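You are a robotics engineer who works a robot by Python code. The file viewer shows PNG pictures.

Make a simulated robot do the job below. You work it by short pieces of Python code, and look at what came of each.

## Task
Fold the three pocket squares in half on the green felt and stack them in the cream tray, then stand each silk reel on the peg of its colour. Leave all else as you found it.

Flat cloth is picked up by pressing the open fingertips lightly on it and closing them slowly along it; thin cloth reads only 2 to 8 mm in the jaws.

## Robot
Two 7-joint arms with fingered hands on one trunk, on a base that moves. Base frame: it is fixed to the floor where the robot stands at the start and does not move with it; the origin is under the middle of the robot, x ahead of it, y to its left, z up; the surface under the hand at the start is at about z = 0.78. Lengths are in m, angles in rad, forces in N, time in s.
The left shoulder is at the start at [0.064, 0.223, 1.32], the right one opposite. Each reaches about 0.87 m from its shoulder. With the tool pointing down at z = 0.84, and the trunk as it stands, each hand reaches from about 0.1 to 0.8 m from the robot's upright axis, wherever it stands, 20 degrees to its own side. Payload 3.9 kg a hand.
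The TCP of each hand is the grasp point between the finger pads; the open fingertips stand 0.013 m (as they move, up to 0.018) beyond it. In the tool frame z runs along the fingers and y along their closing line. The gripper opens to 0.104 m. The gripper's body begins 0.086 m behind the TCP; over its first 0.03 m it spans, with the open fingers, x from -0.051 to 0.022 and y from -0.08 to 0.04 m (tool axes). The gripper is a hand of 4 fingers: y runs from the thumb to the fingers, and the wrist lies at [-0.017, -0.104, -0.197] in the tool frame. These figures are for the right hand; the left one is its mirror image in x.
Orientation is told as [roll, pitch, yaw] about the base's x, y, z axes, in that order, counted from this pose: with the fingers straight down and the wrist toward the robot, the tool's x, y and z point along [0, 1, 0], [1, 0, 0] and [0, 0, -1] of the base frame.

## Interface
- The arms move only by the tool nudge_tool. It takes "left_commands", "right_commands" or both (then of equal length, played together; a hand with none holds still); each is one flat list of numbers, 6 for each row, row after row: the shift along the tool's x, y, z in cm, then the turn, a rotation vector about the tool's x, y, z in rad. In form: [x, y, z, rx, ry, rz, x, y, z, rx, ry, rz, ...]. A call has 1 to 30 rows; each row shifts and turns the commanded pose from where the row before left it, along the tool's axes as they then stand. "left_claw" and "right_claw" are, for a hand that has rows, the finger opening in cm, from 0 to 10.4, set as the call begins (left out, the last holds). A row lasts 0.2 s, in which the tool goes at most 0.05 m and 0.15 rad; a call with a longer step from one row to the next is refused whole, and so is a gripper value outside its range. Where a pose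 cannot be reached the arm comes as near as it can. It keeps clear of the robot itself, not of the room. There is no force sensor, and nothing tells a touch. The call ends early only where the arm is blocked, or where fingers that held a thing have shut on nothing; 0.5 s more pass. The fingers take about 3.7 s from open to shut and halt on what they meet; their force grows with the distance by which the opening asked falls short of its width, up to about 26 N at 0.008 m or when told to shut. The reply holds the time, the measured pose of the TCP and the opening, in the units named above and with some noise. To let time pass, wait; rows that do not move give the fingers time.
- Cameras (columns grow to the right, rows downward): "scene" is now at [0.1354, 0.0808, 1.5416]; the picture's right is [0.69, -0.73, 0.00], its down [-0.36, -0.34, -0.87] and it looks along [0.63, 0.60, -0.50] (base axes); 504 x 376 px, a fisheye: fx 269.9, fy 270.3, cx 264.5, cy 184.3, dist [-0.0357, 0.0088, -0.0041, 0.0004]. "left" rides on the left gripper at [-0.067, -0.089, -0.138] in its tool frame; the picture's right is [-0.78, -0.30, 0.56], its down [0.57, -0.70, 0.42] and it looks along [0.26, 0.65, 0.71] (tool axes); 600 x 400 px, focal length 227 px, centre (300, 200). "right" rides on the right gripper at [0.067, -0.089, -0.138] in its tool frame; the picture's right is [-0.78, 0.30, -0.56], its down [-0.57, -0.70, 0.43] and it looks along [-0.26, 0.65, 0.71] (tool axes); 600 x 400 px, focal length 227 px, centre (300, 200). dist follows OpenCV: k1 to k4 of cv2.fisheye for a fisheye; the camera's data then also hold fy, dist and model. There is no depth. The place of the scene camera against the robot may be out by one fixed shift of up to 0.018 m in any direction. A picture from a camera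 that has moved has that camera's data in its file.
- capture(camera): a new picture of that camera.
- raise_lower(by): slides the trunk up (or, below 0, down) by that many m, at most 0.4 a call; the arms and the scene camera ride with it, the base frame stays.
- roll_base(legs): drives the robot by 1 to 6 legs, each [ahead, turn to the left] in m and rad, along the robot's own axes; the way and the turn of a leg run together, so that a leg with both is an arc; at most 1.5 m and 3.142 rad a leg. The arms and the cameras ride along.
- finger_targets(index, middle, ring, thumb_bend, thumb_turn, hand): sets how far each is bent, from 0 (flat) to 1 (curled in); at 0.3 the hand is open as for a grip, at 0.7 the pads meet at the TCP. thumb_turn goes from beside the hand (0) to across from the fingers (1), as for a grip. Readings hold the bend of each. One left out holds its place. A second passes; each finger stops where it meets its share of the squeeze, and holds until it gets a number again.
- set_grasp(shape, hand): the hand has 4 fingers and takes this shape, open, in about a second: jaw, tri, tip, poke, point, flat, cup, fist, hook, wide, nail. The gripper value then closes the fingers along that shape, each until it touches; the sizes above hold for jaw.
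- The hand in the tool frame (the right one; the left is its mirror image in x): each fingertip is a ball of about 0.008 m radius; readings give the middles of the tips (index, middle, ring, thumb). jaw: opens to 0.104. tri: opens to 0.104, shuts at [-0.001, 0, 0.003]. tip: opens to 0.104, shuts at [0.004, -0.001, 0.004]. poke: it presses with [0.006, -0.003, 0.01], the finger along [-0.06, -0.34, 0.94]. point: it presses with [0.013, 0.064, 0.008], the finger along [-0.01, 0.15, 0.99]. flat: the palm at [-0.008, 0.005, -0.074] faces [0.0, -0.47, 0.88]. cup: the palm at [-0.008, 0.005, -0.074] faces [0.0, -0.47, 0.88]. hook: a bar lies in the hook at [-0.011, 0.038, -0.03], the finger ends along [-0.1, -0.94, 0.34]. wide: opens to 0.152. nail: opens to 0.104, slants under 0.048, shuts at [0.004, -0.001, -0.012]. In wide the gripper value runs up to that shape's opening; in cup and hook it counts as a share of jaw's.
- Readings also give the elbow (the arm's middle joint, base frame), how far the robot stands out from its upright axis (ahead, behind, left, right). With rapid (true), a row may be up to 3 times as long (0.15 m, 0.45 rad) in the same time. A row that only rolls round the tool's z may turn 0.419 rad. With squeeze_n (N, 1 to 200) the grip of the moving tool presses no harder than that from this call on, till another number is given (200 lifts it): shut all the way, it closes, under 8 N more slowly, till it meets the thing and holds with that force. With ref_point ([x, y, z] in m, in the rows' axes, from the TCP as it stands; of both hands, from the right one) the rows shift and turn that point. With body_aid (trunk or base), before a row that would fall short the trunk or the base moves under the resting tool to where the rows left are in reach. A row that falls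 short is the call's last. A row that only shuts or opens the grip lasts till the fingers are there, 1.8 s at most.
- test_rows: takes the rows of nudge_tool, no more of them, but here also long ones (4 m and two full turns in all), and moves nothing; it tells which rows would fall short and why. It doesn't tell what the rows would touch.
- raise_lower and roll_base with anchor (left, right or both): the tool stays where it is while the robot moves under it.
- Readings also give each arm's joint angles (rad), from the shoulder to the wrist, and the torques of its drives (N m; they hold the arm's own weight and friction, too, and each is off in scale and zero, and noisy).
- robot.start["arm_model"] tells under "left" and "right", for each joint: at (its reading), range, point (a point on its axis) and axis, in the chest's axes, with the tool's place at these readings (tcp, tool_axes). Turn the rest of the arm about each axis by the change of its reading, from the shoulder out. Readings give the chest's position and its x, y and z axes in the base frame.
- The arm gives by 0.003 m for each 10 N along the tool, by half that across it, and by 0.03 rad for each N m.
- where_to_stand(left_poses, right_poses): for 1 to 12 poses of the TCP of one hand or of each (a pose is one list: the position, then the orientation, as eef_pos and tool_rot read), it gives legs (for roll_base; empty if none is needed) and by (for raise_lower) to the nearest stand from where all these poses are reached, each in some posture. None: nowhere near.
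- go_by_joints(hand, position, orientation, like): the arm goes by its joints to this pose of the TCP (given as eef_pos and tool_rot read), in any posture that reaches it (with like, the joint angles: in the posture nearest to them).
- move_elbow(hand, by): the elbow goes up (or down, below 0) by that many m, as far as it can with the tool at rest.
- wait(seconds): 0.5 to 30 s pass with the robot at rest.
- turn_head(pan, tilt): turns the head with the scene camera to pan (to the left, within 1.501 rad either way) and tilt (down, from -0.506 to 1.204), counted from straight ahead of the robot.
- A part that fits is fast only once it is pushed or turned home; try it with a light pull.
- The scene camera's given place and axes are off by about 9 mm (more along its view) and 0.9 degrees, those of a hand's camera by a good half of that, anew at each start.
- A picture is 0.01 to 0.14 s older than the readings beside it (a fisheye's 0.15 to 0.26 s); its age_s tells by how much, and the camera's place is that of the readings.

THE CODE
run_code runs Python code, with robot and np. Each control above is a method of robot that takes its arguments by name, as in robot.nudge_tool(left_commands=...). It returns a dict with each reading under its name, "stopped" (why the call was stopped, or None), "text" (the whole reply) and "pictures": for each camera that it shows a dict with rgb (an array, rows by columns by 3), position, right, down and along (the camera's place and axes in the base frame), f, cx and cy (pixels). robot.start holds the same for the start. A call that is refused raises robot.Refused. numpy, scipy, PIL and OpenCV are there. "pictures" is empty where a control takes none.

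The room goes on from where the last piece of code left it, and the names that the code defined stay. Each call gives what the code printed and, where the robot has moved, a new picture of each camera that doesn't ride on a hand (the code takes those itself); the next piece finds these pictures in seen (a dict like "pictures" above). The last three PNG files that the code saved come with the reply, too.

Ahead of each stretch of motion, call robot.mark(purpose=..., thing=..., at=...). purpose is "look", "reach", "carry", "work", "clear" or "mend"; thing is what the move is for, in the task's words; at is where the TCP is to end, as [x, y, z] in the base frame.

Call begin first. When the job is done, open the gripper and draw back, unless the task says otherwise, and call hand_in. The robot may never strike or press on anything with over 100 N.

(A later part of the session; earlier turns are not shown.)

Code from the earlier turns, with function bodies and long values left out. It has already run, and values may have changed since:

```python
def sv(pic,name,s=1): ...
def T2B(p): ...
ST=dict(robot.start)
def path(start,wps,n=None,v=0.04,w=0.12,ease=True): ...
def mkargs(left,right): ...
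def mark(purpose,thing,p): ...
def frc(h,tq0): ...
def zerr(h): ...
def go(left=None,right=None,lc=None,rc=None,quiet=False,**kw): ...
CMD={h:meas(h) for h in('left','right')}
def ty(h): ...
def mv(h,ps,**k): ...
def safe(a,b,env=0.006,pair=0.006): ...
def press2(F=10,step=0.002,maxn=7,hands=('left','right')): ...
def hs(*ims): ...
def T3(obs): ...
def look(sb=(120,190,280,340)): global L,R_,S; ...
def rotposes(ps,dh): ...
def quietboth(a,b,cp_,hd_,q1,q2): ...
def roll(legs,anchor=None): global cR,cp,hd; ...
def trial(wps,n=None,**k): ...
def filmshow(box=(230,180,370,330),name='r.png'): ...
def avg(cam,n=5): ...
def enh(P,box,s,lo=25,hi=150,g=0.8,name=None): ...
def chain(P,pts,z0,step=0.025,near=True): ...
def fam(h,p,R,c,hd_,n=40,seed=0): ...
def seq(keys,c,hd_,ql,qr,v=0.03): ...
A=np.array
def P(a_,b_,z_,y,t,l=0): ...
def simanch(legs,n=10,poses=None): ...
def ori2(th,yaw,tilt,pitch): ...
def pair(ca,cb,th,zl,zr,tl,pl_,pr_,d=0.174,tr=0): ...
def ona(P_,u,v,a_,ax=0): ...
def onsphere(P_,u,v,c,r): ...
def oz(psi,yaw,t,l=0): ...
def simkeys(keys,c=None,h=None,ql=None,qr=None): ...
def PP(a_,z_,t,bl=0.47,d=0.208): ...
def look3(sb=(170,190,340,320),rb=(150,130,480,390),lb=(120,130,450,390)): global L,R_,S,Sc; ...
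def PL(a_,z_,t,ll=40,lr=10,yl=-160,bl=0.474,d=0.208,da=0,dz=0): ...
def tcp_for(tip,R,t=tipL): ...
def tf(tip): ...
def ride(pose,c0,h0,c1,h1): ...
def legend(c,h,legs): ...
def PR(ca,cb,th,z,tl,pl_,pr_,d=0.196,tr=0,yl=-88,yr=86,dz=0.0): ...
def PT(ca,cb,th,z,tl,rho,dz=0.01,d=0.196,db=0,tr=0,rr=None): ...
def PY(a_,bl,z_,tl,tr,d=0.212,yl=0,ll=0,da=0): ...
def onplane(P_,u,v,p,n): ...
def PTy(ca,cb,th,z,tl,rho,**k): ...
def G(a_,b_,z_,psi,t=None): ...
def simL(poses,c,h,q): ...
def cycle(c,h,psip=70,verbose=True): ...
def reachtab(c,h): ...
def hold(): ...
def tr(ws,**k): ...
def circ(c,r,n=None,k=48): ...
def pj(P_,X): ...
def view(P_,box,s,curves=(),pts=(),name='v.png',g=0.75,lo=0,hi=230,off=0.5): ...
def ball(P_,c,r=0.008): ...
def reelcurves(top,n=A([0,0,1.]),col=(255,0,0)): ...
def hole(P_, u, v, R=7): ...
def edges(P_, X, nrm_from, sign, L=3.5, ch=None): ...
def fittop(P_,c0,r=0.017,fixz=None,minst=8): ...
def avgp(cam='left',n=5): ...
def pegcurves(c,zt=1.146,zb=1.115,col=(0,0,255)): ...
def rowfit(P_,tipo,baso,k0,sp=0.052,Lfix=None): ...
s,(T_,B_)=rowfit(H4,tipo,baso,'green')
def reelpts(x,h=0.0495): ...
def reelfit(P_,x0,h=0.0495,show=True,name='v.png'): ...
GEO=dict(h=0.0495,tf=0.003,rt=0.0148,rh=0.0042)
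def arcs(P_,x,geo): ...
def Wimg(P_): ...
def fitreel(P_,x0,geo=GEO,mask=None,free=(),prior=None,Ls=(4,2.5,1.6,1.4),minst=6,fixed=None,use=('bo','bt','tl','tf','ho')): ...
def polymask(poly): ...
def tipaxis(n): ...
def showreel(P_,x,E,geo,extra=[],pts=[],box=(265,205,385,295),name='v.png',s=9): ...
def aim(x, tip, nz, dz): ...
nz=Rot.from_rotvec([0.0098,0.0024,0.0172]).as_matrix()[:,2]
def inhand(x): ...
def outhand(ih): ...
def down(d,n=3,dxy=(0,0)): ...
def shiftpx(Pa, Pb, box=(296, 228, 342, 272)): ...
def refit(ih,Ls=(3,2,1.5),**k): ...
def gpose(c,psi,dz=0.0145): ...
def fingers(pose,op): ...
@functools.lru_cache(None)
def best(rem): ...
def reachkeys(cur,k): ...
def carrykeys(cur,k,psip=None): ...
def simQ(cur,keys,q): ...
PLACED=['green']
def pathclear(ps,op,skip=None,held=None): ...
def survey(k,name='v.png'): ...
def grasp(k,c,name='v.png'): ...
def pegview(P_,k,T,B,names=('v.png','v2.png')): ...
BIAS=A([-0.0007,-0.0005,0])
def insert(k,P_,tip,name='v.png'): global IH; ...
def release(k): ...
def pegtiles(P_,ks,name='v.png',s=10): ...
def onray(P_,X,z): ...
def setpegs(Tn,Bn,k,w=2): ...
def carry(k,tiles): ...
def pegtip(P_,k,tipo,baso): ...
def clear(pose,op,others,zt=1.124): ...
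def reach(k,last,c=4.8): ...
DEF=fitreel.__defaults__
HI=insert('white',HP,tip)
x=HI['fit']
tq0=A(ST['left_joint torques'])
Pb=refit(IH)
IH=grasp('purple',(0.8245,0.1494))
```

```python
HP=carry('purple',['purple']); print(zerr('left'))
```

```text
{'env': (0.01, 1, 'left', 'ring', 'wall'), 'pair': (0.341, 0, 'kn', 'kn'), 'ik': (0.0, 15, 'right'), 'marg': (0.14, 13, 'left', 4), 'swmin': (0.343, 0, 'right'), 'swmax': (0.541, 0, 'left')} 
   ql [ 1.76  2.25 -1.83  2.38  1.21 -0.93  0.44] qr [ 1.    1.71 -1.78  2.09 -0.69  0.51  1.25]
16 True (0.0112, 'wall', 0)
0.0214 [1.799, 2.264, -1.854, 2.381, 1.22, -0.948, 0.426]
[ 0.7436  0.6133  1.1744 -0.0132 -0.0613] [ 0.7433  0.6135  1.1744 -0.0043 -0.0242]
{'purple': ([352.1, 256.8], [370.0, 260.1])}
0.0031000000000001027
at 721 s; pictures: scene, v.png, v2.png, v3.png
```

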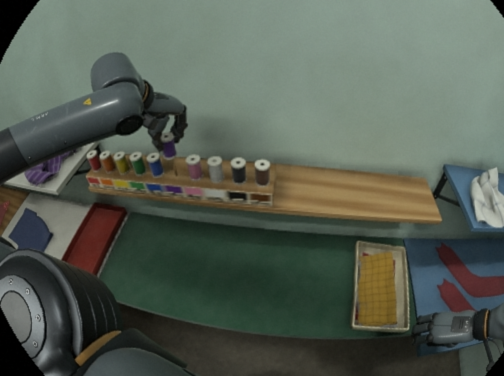

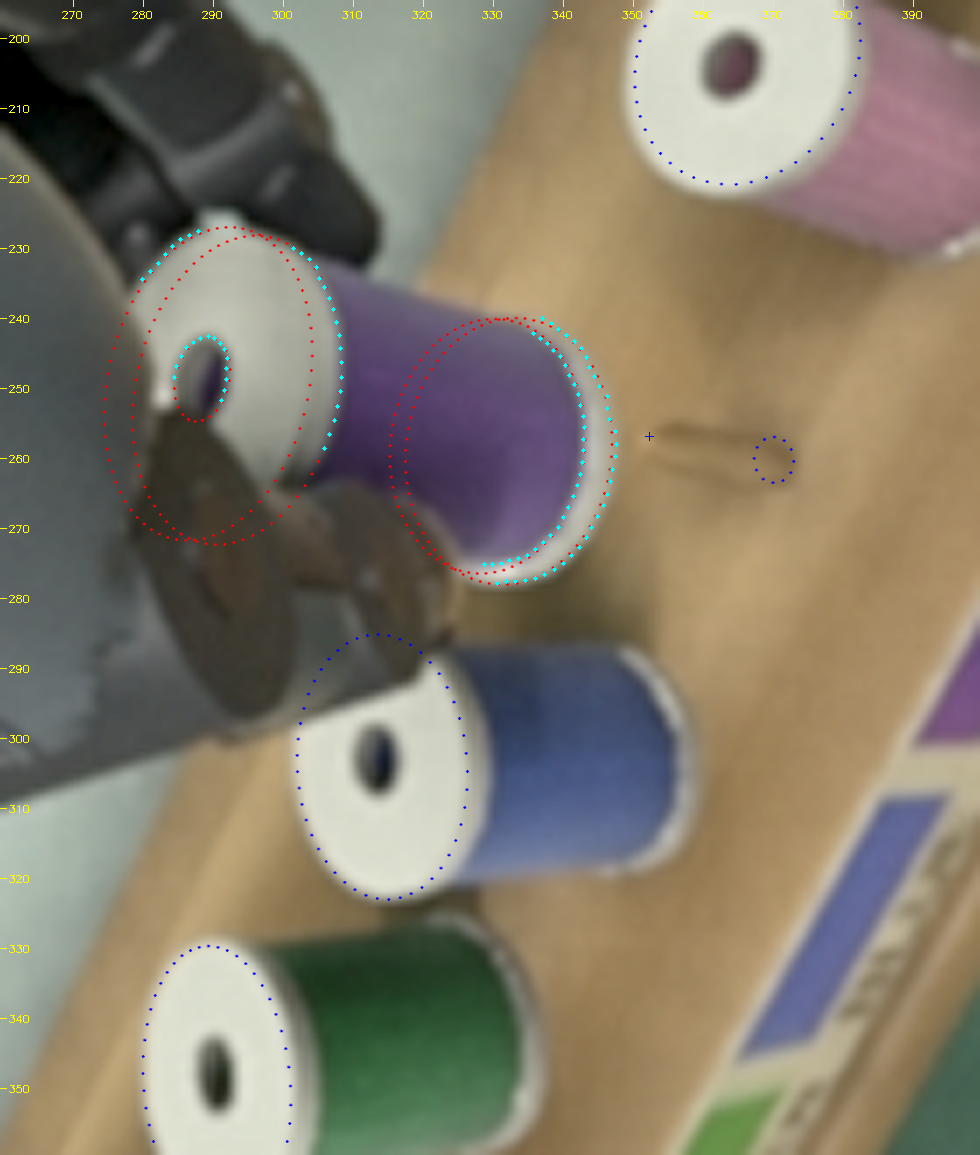

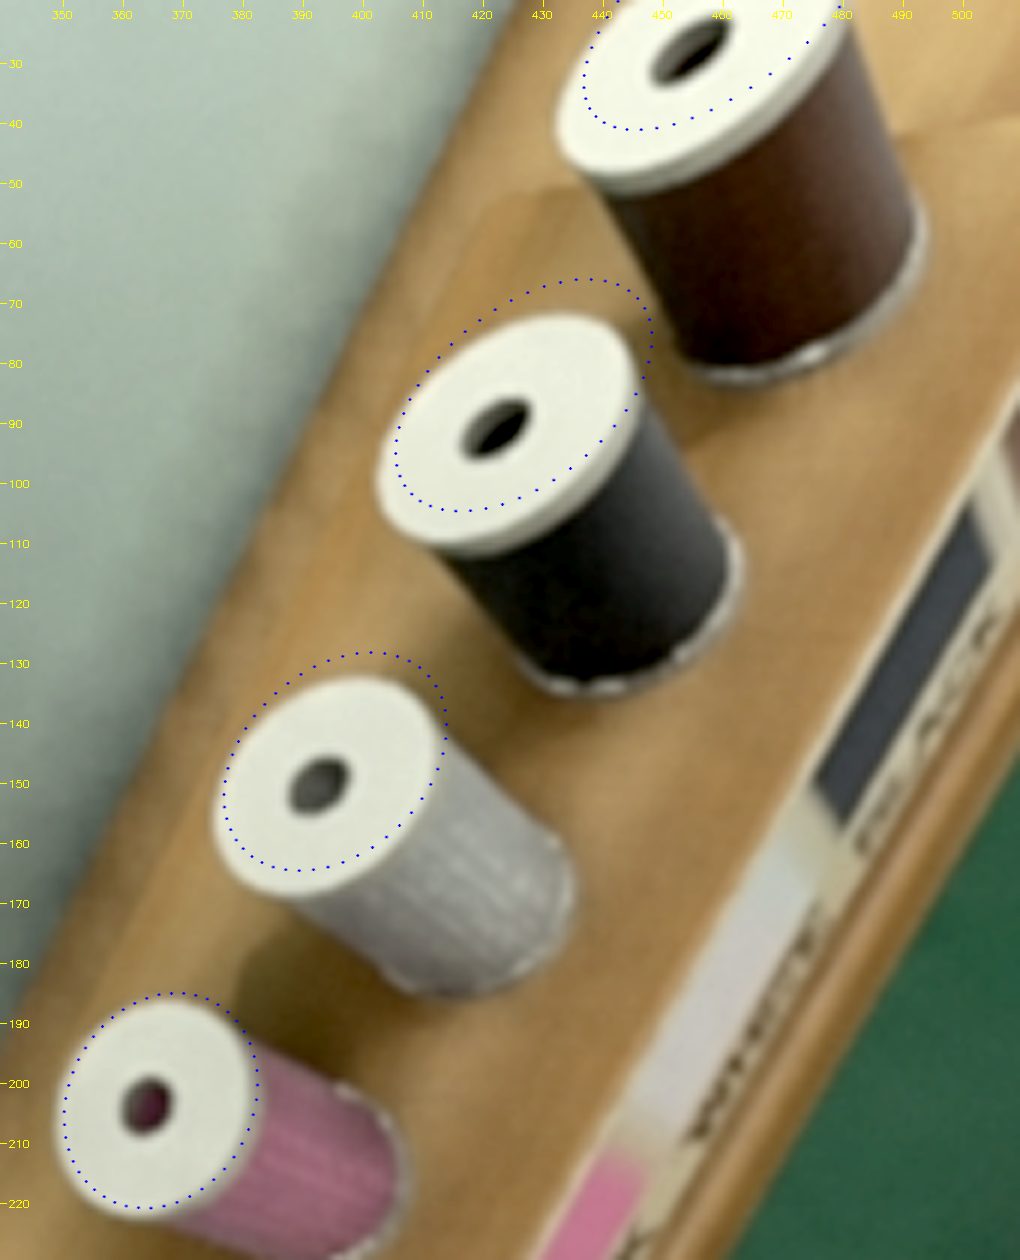

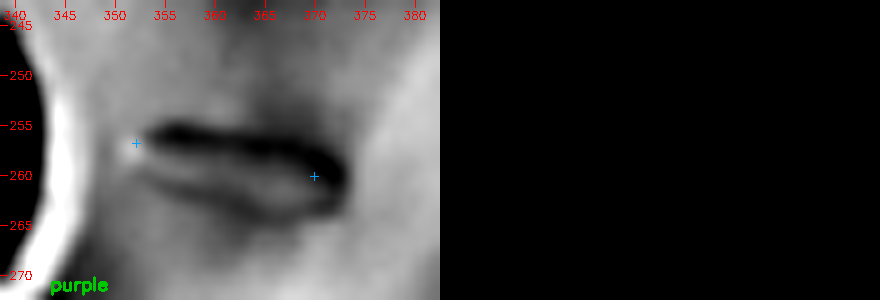

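```python
def insert(k,P_,tip,name='v.png'):
    global IH
    tq0=A(ST['left_joint torques']); IH=inhand(P_['fit']); tip=tip+BIAS; z0=zerr('left')
    g1=aim(P_['fit'],tip,nz,0.007); g2=aim(P_['fit'],tip,nz,-0.012)
    ps=path(CMD['left'],[g1],n=3,ease=False)+path(g1,[g2],n=4,ease=False); mv('left',ps)
    Pa=refit(IH); sh=shiftpx(P_,Pa); x=Pa['fit']; print('in:',sh.tolist(),x.round(4),'tip',tip.round(4),'zerr',round(zerr('left')-z0,4),frc('left',tq0).round(1),ST['left_grip_width'])
    if abs(sh).max()>4.5 or sh[0,0]<-2.2 or zerr('left')-z0>0.0025:
        showreel(Pa,x,Pa['E'],GEO,name=name,box=(255,190,385,320),s=7); print('CHECK'); return Pa
    IH=inhand(x); dxy=np.clip(-0.03*(x[3:5]-nz[:2]),-0.002,0.002)
    down(x[2]-(tip[2]-0.0300),4,dxy)
    Pb=refit(IH); x=Pb['fit']; print('down:',shiftpx(Pa,Pb).tolist(),x.round(4),'zerr',round(zerr('left')-z0,4),frc('left',tq0).round(1))
    showreel(Pb,x,Pb['E'],GEO,name=name,box=(255,190,385,320),s=7); return Pb
tip=ona(HP,351.8,257.4,1.1437,2); print(tip,T_['purple']); assert np.linalg.norm(tip-T_['purple'])<0.003
HI=insert('purple',HP,tip)
```

```text
[0.7467 0.6108 1.1437] [0.7467 0.6102 1.1436]
in: [[-0.3, 0.1], [0.7, -0.3]] [ 0.7456  0.6099  1.133   0.0086 -0.0006] tip [0.746  0.6103 1.1437] zerr 0.0004 [ 2.6 -0.6 -2.5] 0.0212
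down: [[-0.1, 0.2], [0.0, -0.4]] [0.7455 0.6095 1.1146 0.0013 0.0044] zerr 0.0014 [ 6.8 -1.1 -3.1]
at 723 s; pictures: scene, v.png
```

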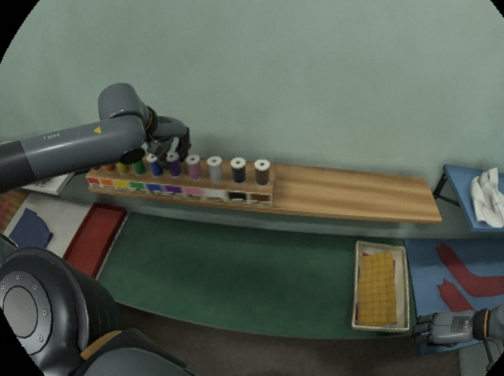

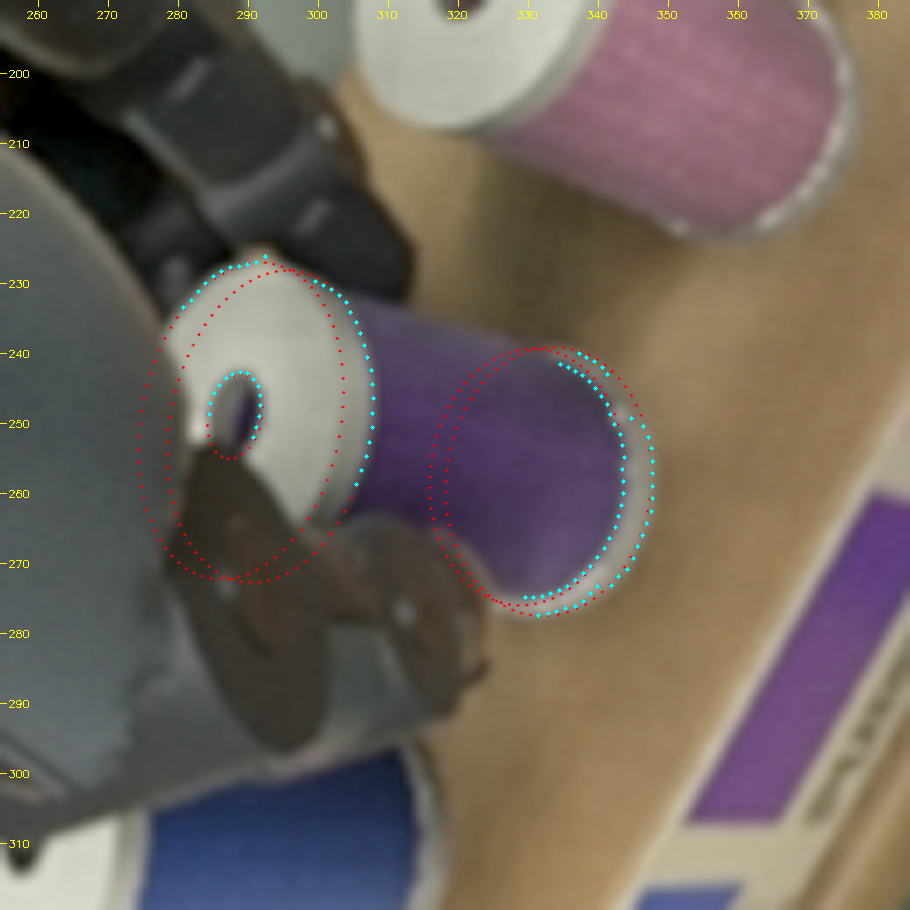

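```python
end=G(0.64,0.80,1.25,85)
p,R=CMD['left']
ps=path(CMD['left'],[(p+A([0,0,0.04]),R),G(0.738,0.65,1.235,70),G(0.69,0.74,1.255,78),end]); ok=safe(ps,None); t=robot.test_rows(**mkargs(ps,None))['text']; w=pathclear(ps,0.05,skip='purple'); w2=pathclear(ps[2:],0.104,skip='purple'); print(len(ps),ok,t[:80],w,w2)
if ok and t.startswith('every') and w[0]>0.005 and w2[0]>0.005:
    robot.mark(purpose='clear',thing='purple silk reel',at=[round(float(x),4) for x in T2B(end[0])])
    mv('left',[CMD['left']],c=4.8); PLACED.append('purple'); print(ST['left_grip_width'])
    go(ps,[CMD['right']],lc=10,rc=10)
    S3=avg('scene',6); enh(S3,(70,125,300,225),5,10,210,0.8,name='v.png'); enh(S3,(320,215,450,350),7,10,210,0.8,name='v2.png')
    L3=avg('left',4); sv(L3,'l.png',2)
```

```text
{'env': (0.068, 0, 'left', 'kn', 'wall'), 'pair': (0.574, 0, 'cam', 'kn'), 'ik': (0.1112, 9, 'left'), 'marg': (0.03, 6, 'left', 2), 'swmin': (0.343, 0, 'right'), 'swmax': (0.36, 7, 'left')} 
   ql [ 1.56  2.54 -1.59  2.35  1.49 -0.99  0.15] qr [ 1.    1.71 -1.78  2.09 -0.69  0.52  1.25]
10 False left hand would fall short: row 7, 8, 9, 10 (row 7: joint 2 at its end (1 is at  (0.0153, 'pinkP', 0) (0.0343, 'blueP', 0)
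at 723 s; pictures: scene
```

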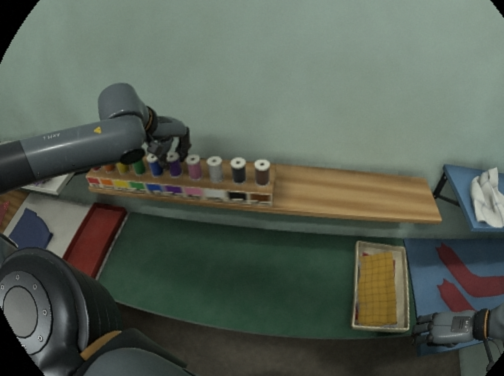

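```python
p,R=CMD['left']; end=(p+A([0,0,0.11]),R)
ps=path(CMD['left'],[end]); ok=safe(ps,None); t=robot.test_rows(**mkargs(ps,None))['text']; print(len(ps),ok,t[:80],pathclear(ps,0.05,skip='purple'),pathclear(ps,0.075,skip='purple'))
if ok and t.startswith('every'):
    mark('clear','purple silk reel',end[0]+A([-0.095,0.032,0]))
    mv('left',[CMD['left']],c=4.8); PLACED.append('purple'); print(ST['left_grip_width'])
    go(ps,[CMD['right']],lc=10,rc=10)
    roll([[-0.10,0.0]]); print(ST['left_grip_width'],ST['right_grip_width'])
    S3=avg('scene',6); enh(S3,(90,115,310,215),5,10,210,0.8,name='v.png'); enh(S3,(300,190,430,325),7,10,210,0.8,name='v2.png')
    L3=avg('left',4); sv(L3,'l.png',2)
```

```text
{'env': (0.067, 0, 'left', 'index', 'rack'), 'pair': (0.574, 0, 'cam', 'kn'), 'ik': (0.0, 4, 'right'), 'marg': (0.16, 0, 'left', 4), 'swmin': (0.343, 0, 'right'), 'swmax': (0.364, 4, 'left')} 
   ql [ 1.79  2.24 -1.68  2.32  1.43 -1.03  0.35] qr [ 1.    1.71 -1.78  2.09 -0.69  0.52  1.25]
5 True every row is in reach
left fingertips at the last pose, as now bent (base frame) (0.0153, 'pinkP', 0) (0.0233, 'rack', 0)
0.048
left t 726.9 pos [0.7488 0.6084 1.2612] err [-0.0017  0.0022  0.0031] rot [-0.005  0.001 -0.001] w 0.094 tq [5.51, -3.04, 6.83, -2.15, -1.32, 0.64, 0.16]
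right t 726.9 pos [ 0.4287 -0.0001  0.9709] err [-0.0006  0.0005  0.0008] rot [-0.    -0.002 -0.   ] w 0.0944 tq [9.05, 6.71, 6.12, 0.99, 0.74, 0.22, -0.04]
chest [0.059  0.3624 1.3282] hd -18.8 {'left': array([0.649 , 0.6427, 1.2625]), 'right': array([0.3295, 0.0335, 0.9718])}
0.094 0.0944
at 729 s; pictures: scene, v.png, v2.png, l.png
```

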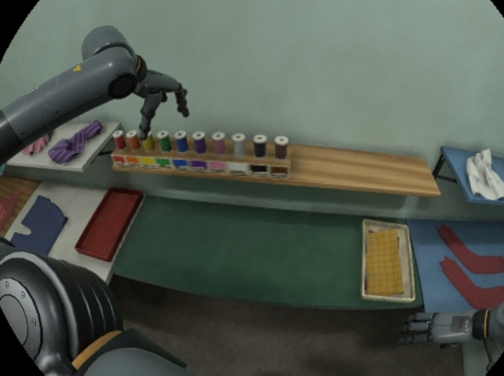

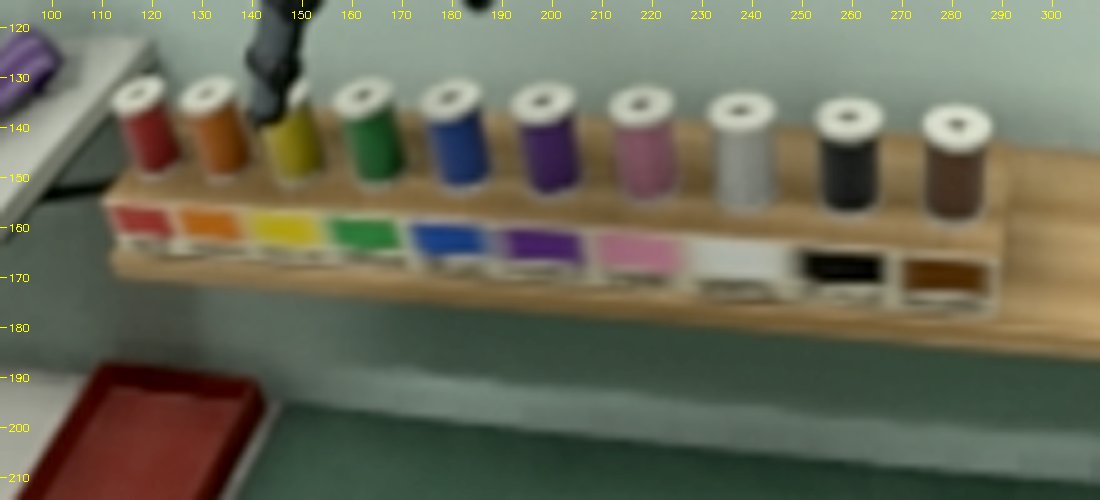

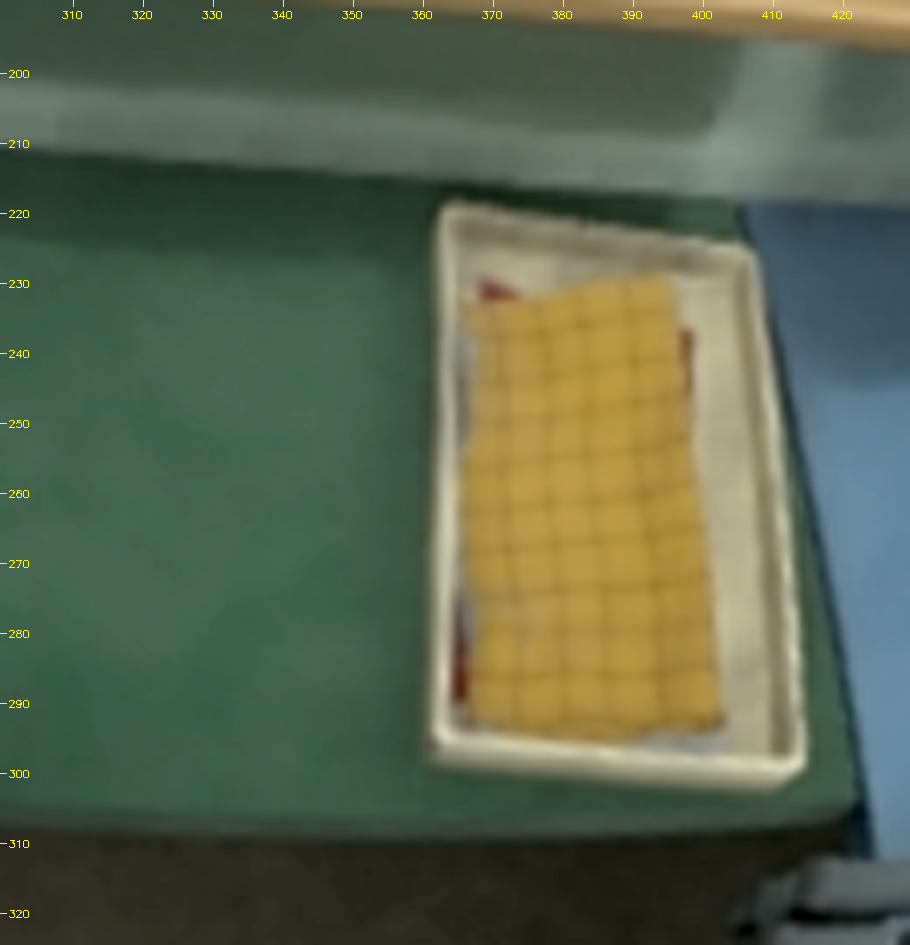

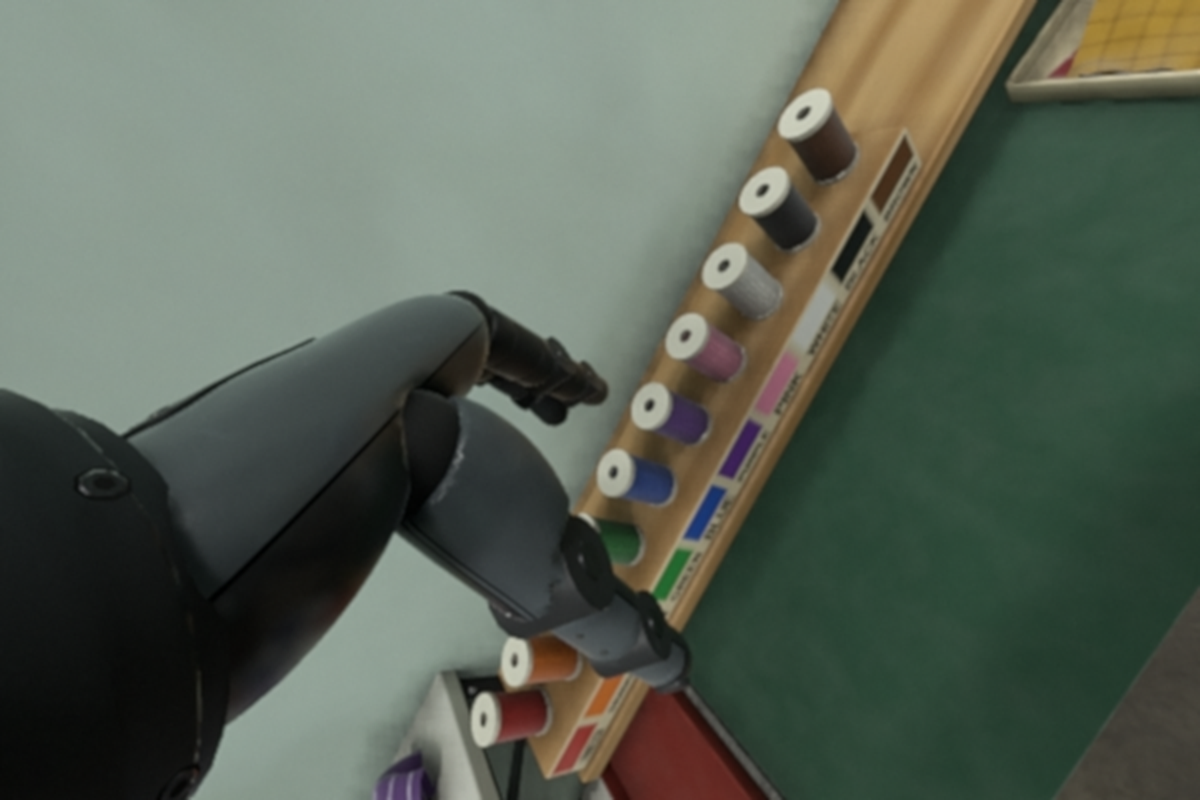

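Request:
hand_in()

```text
Handed in.
```

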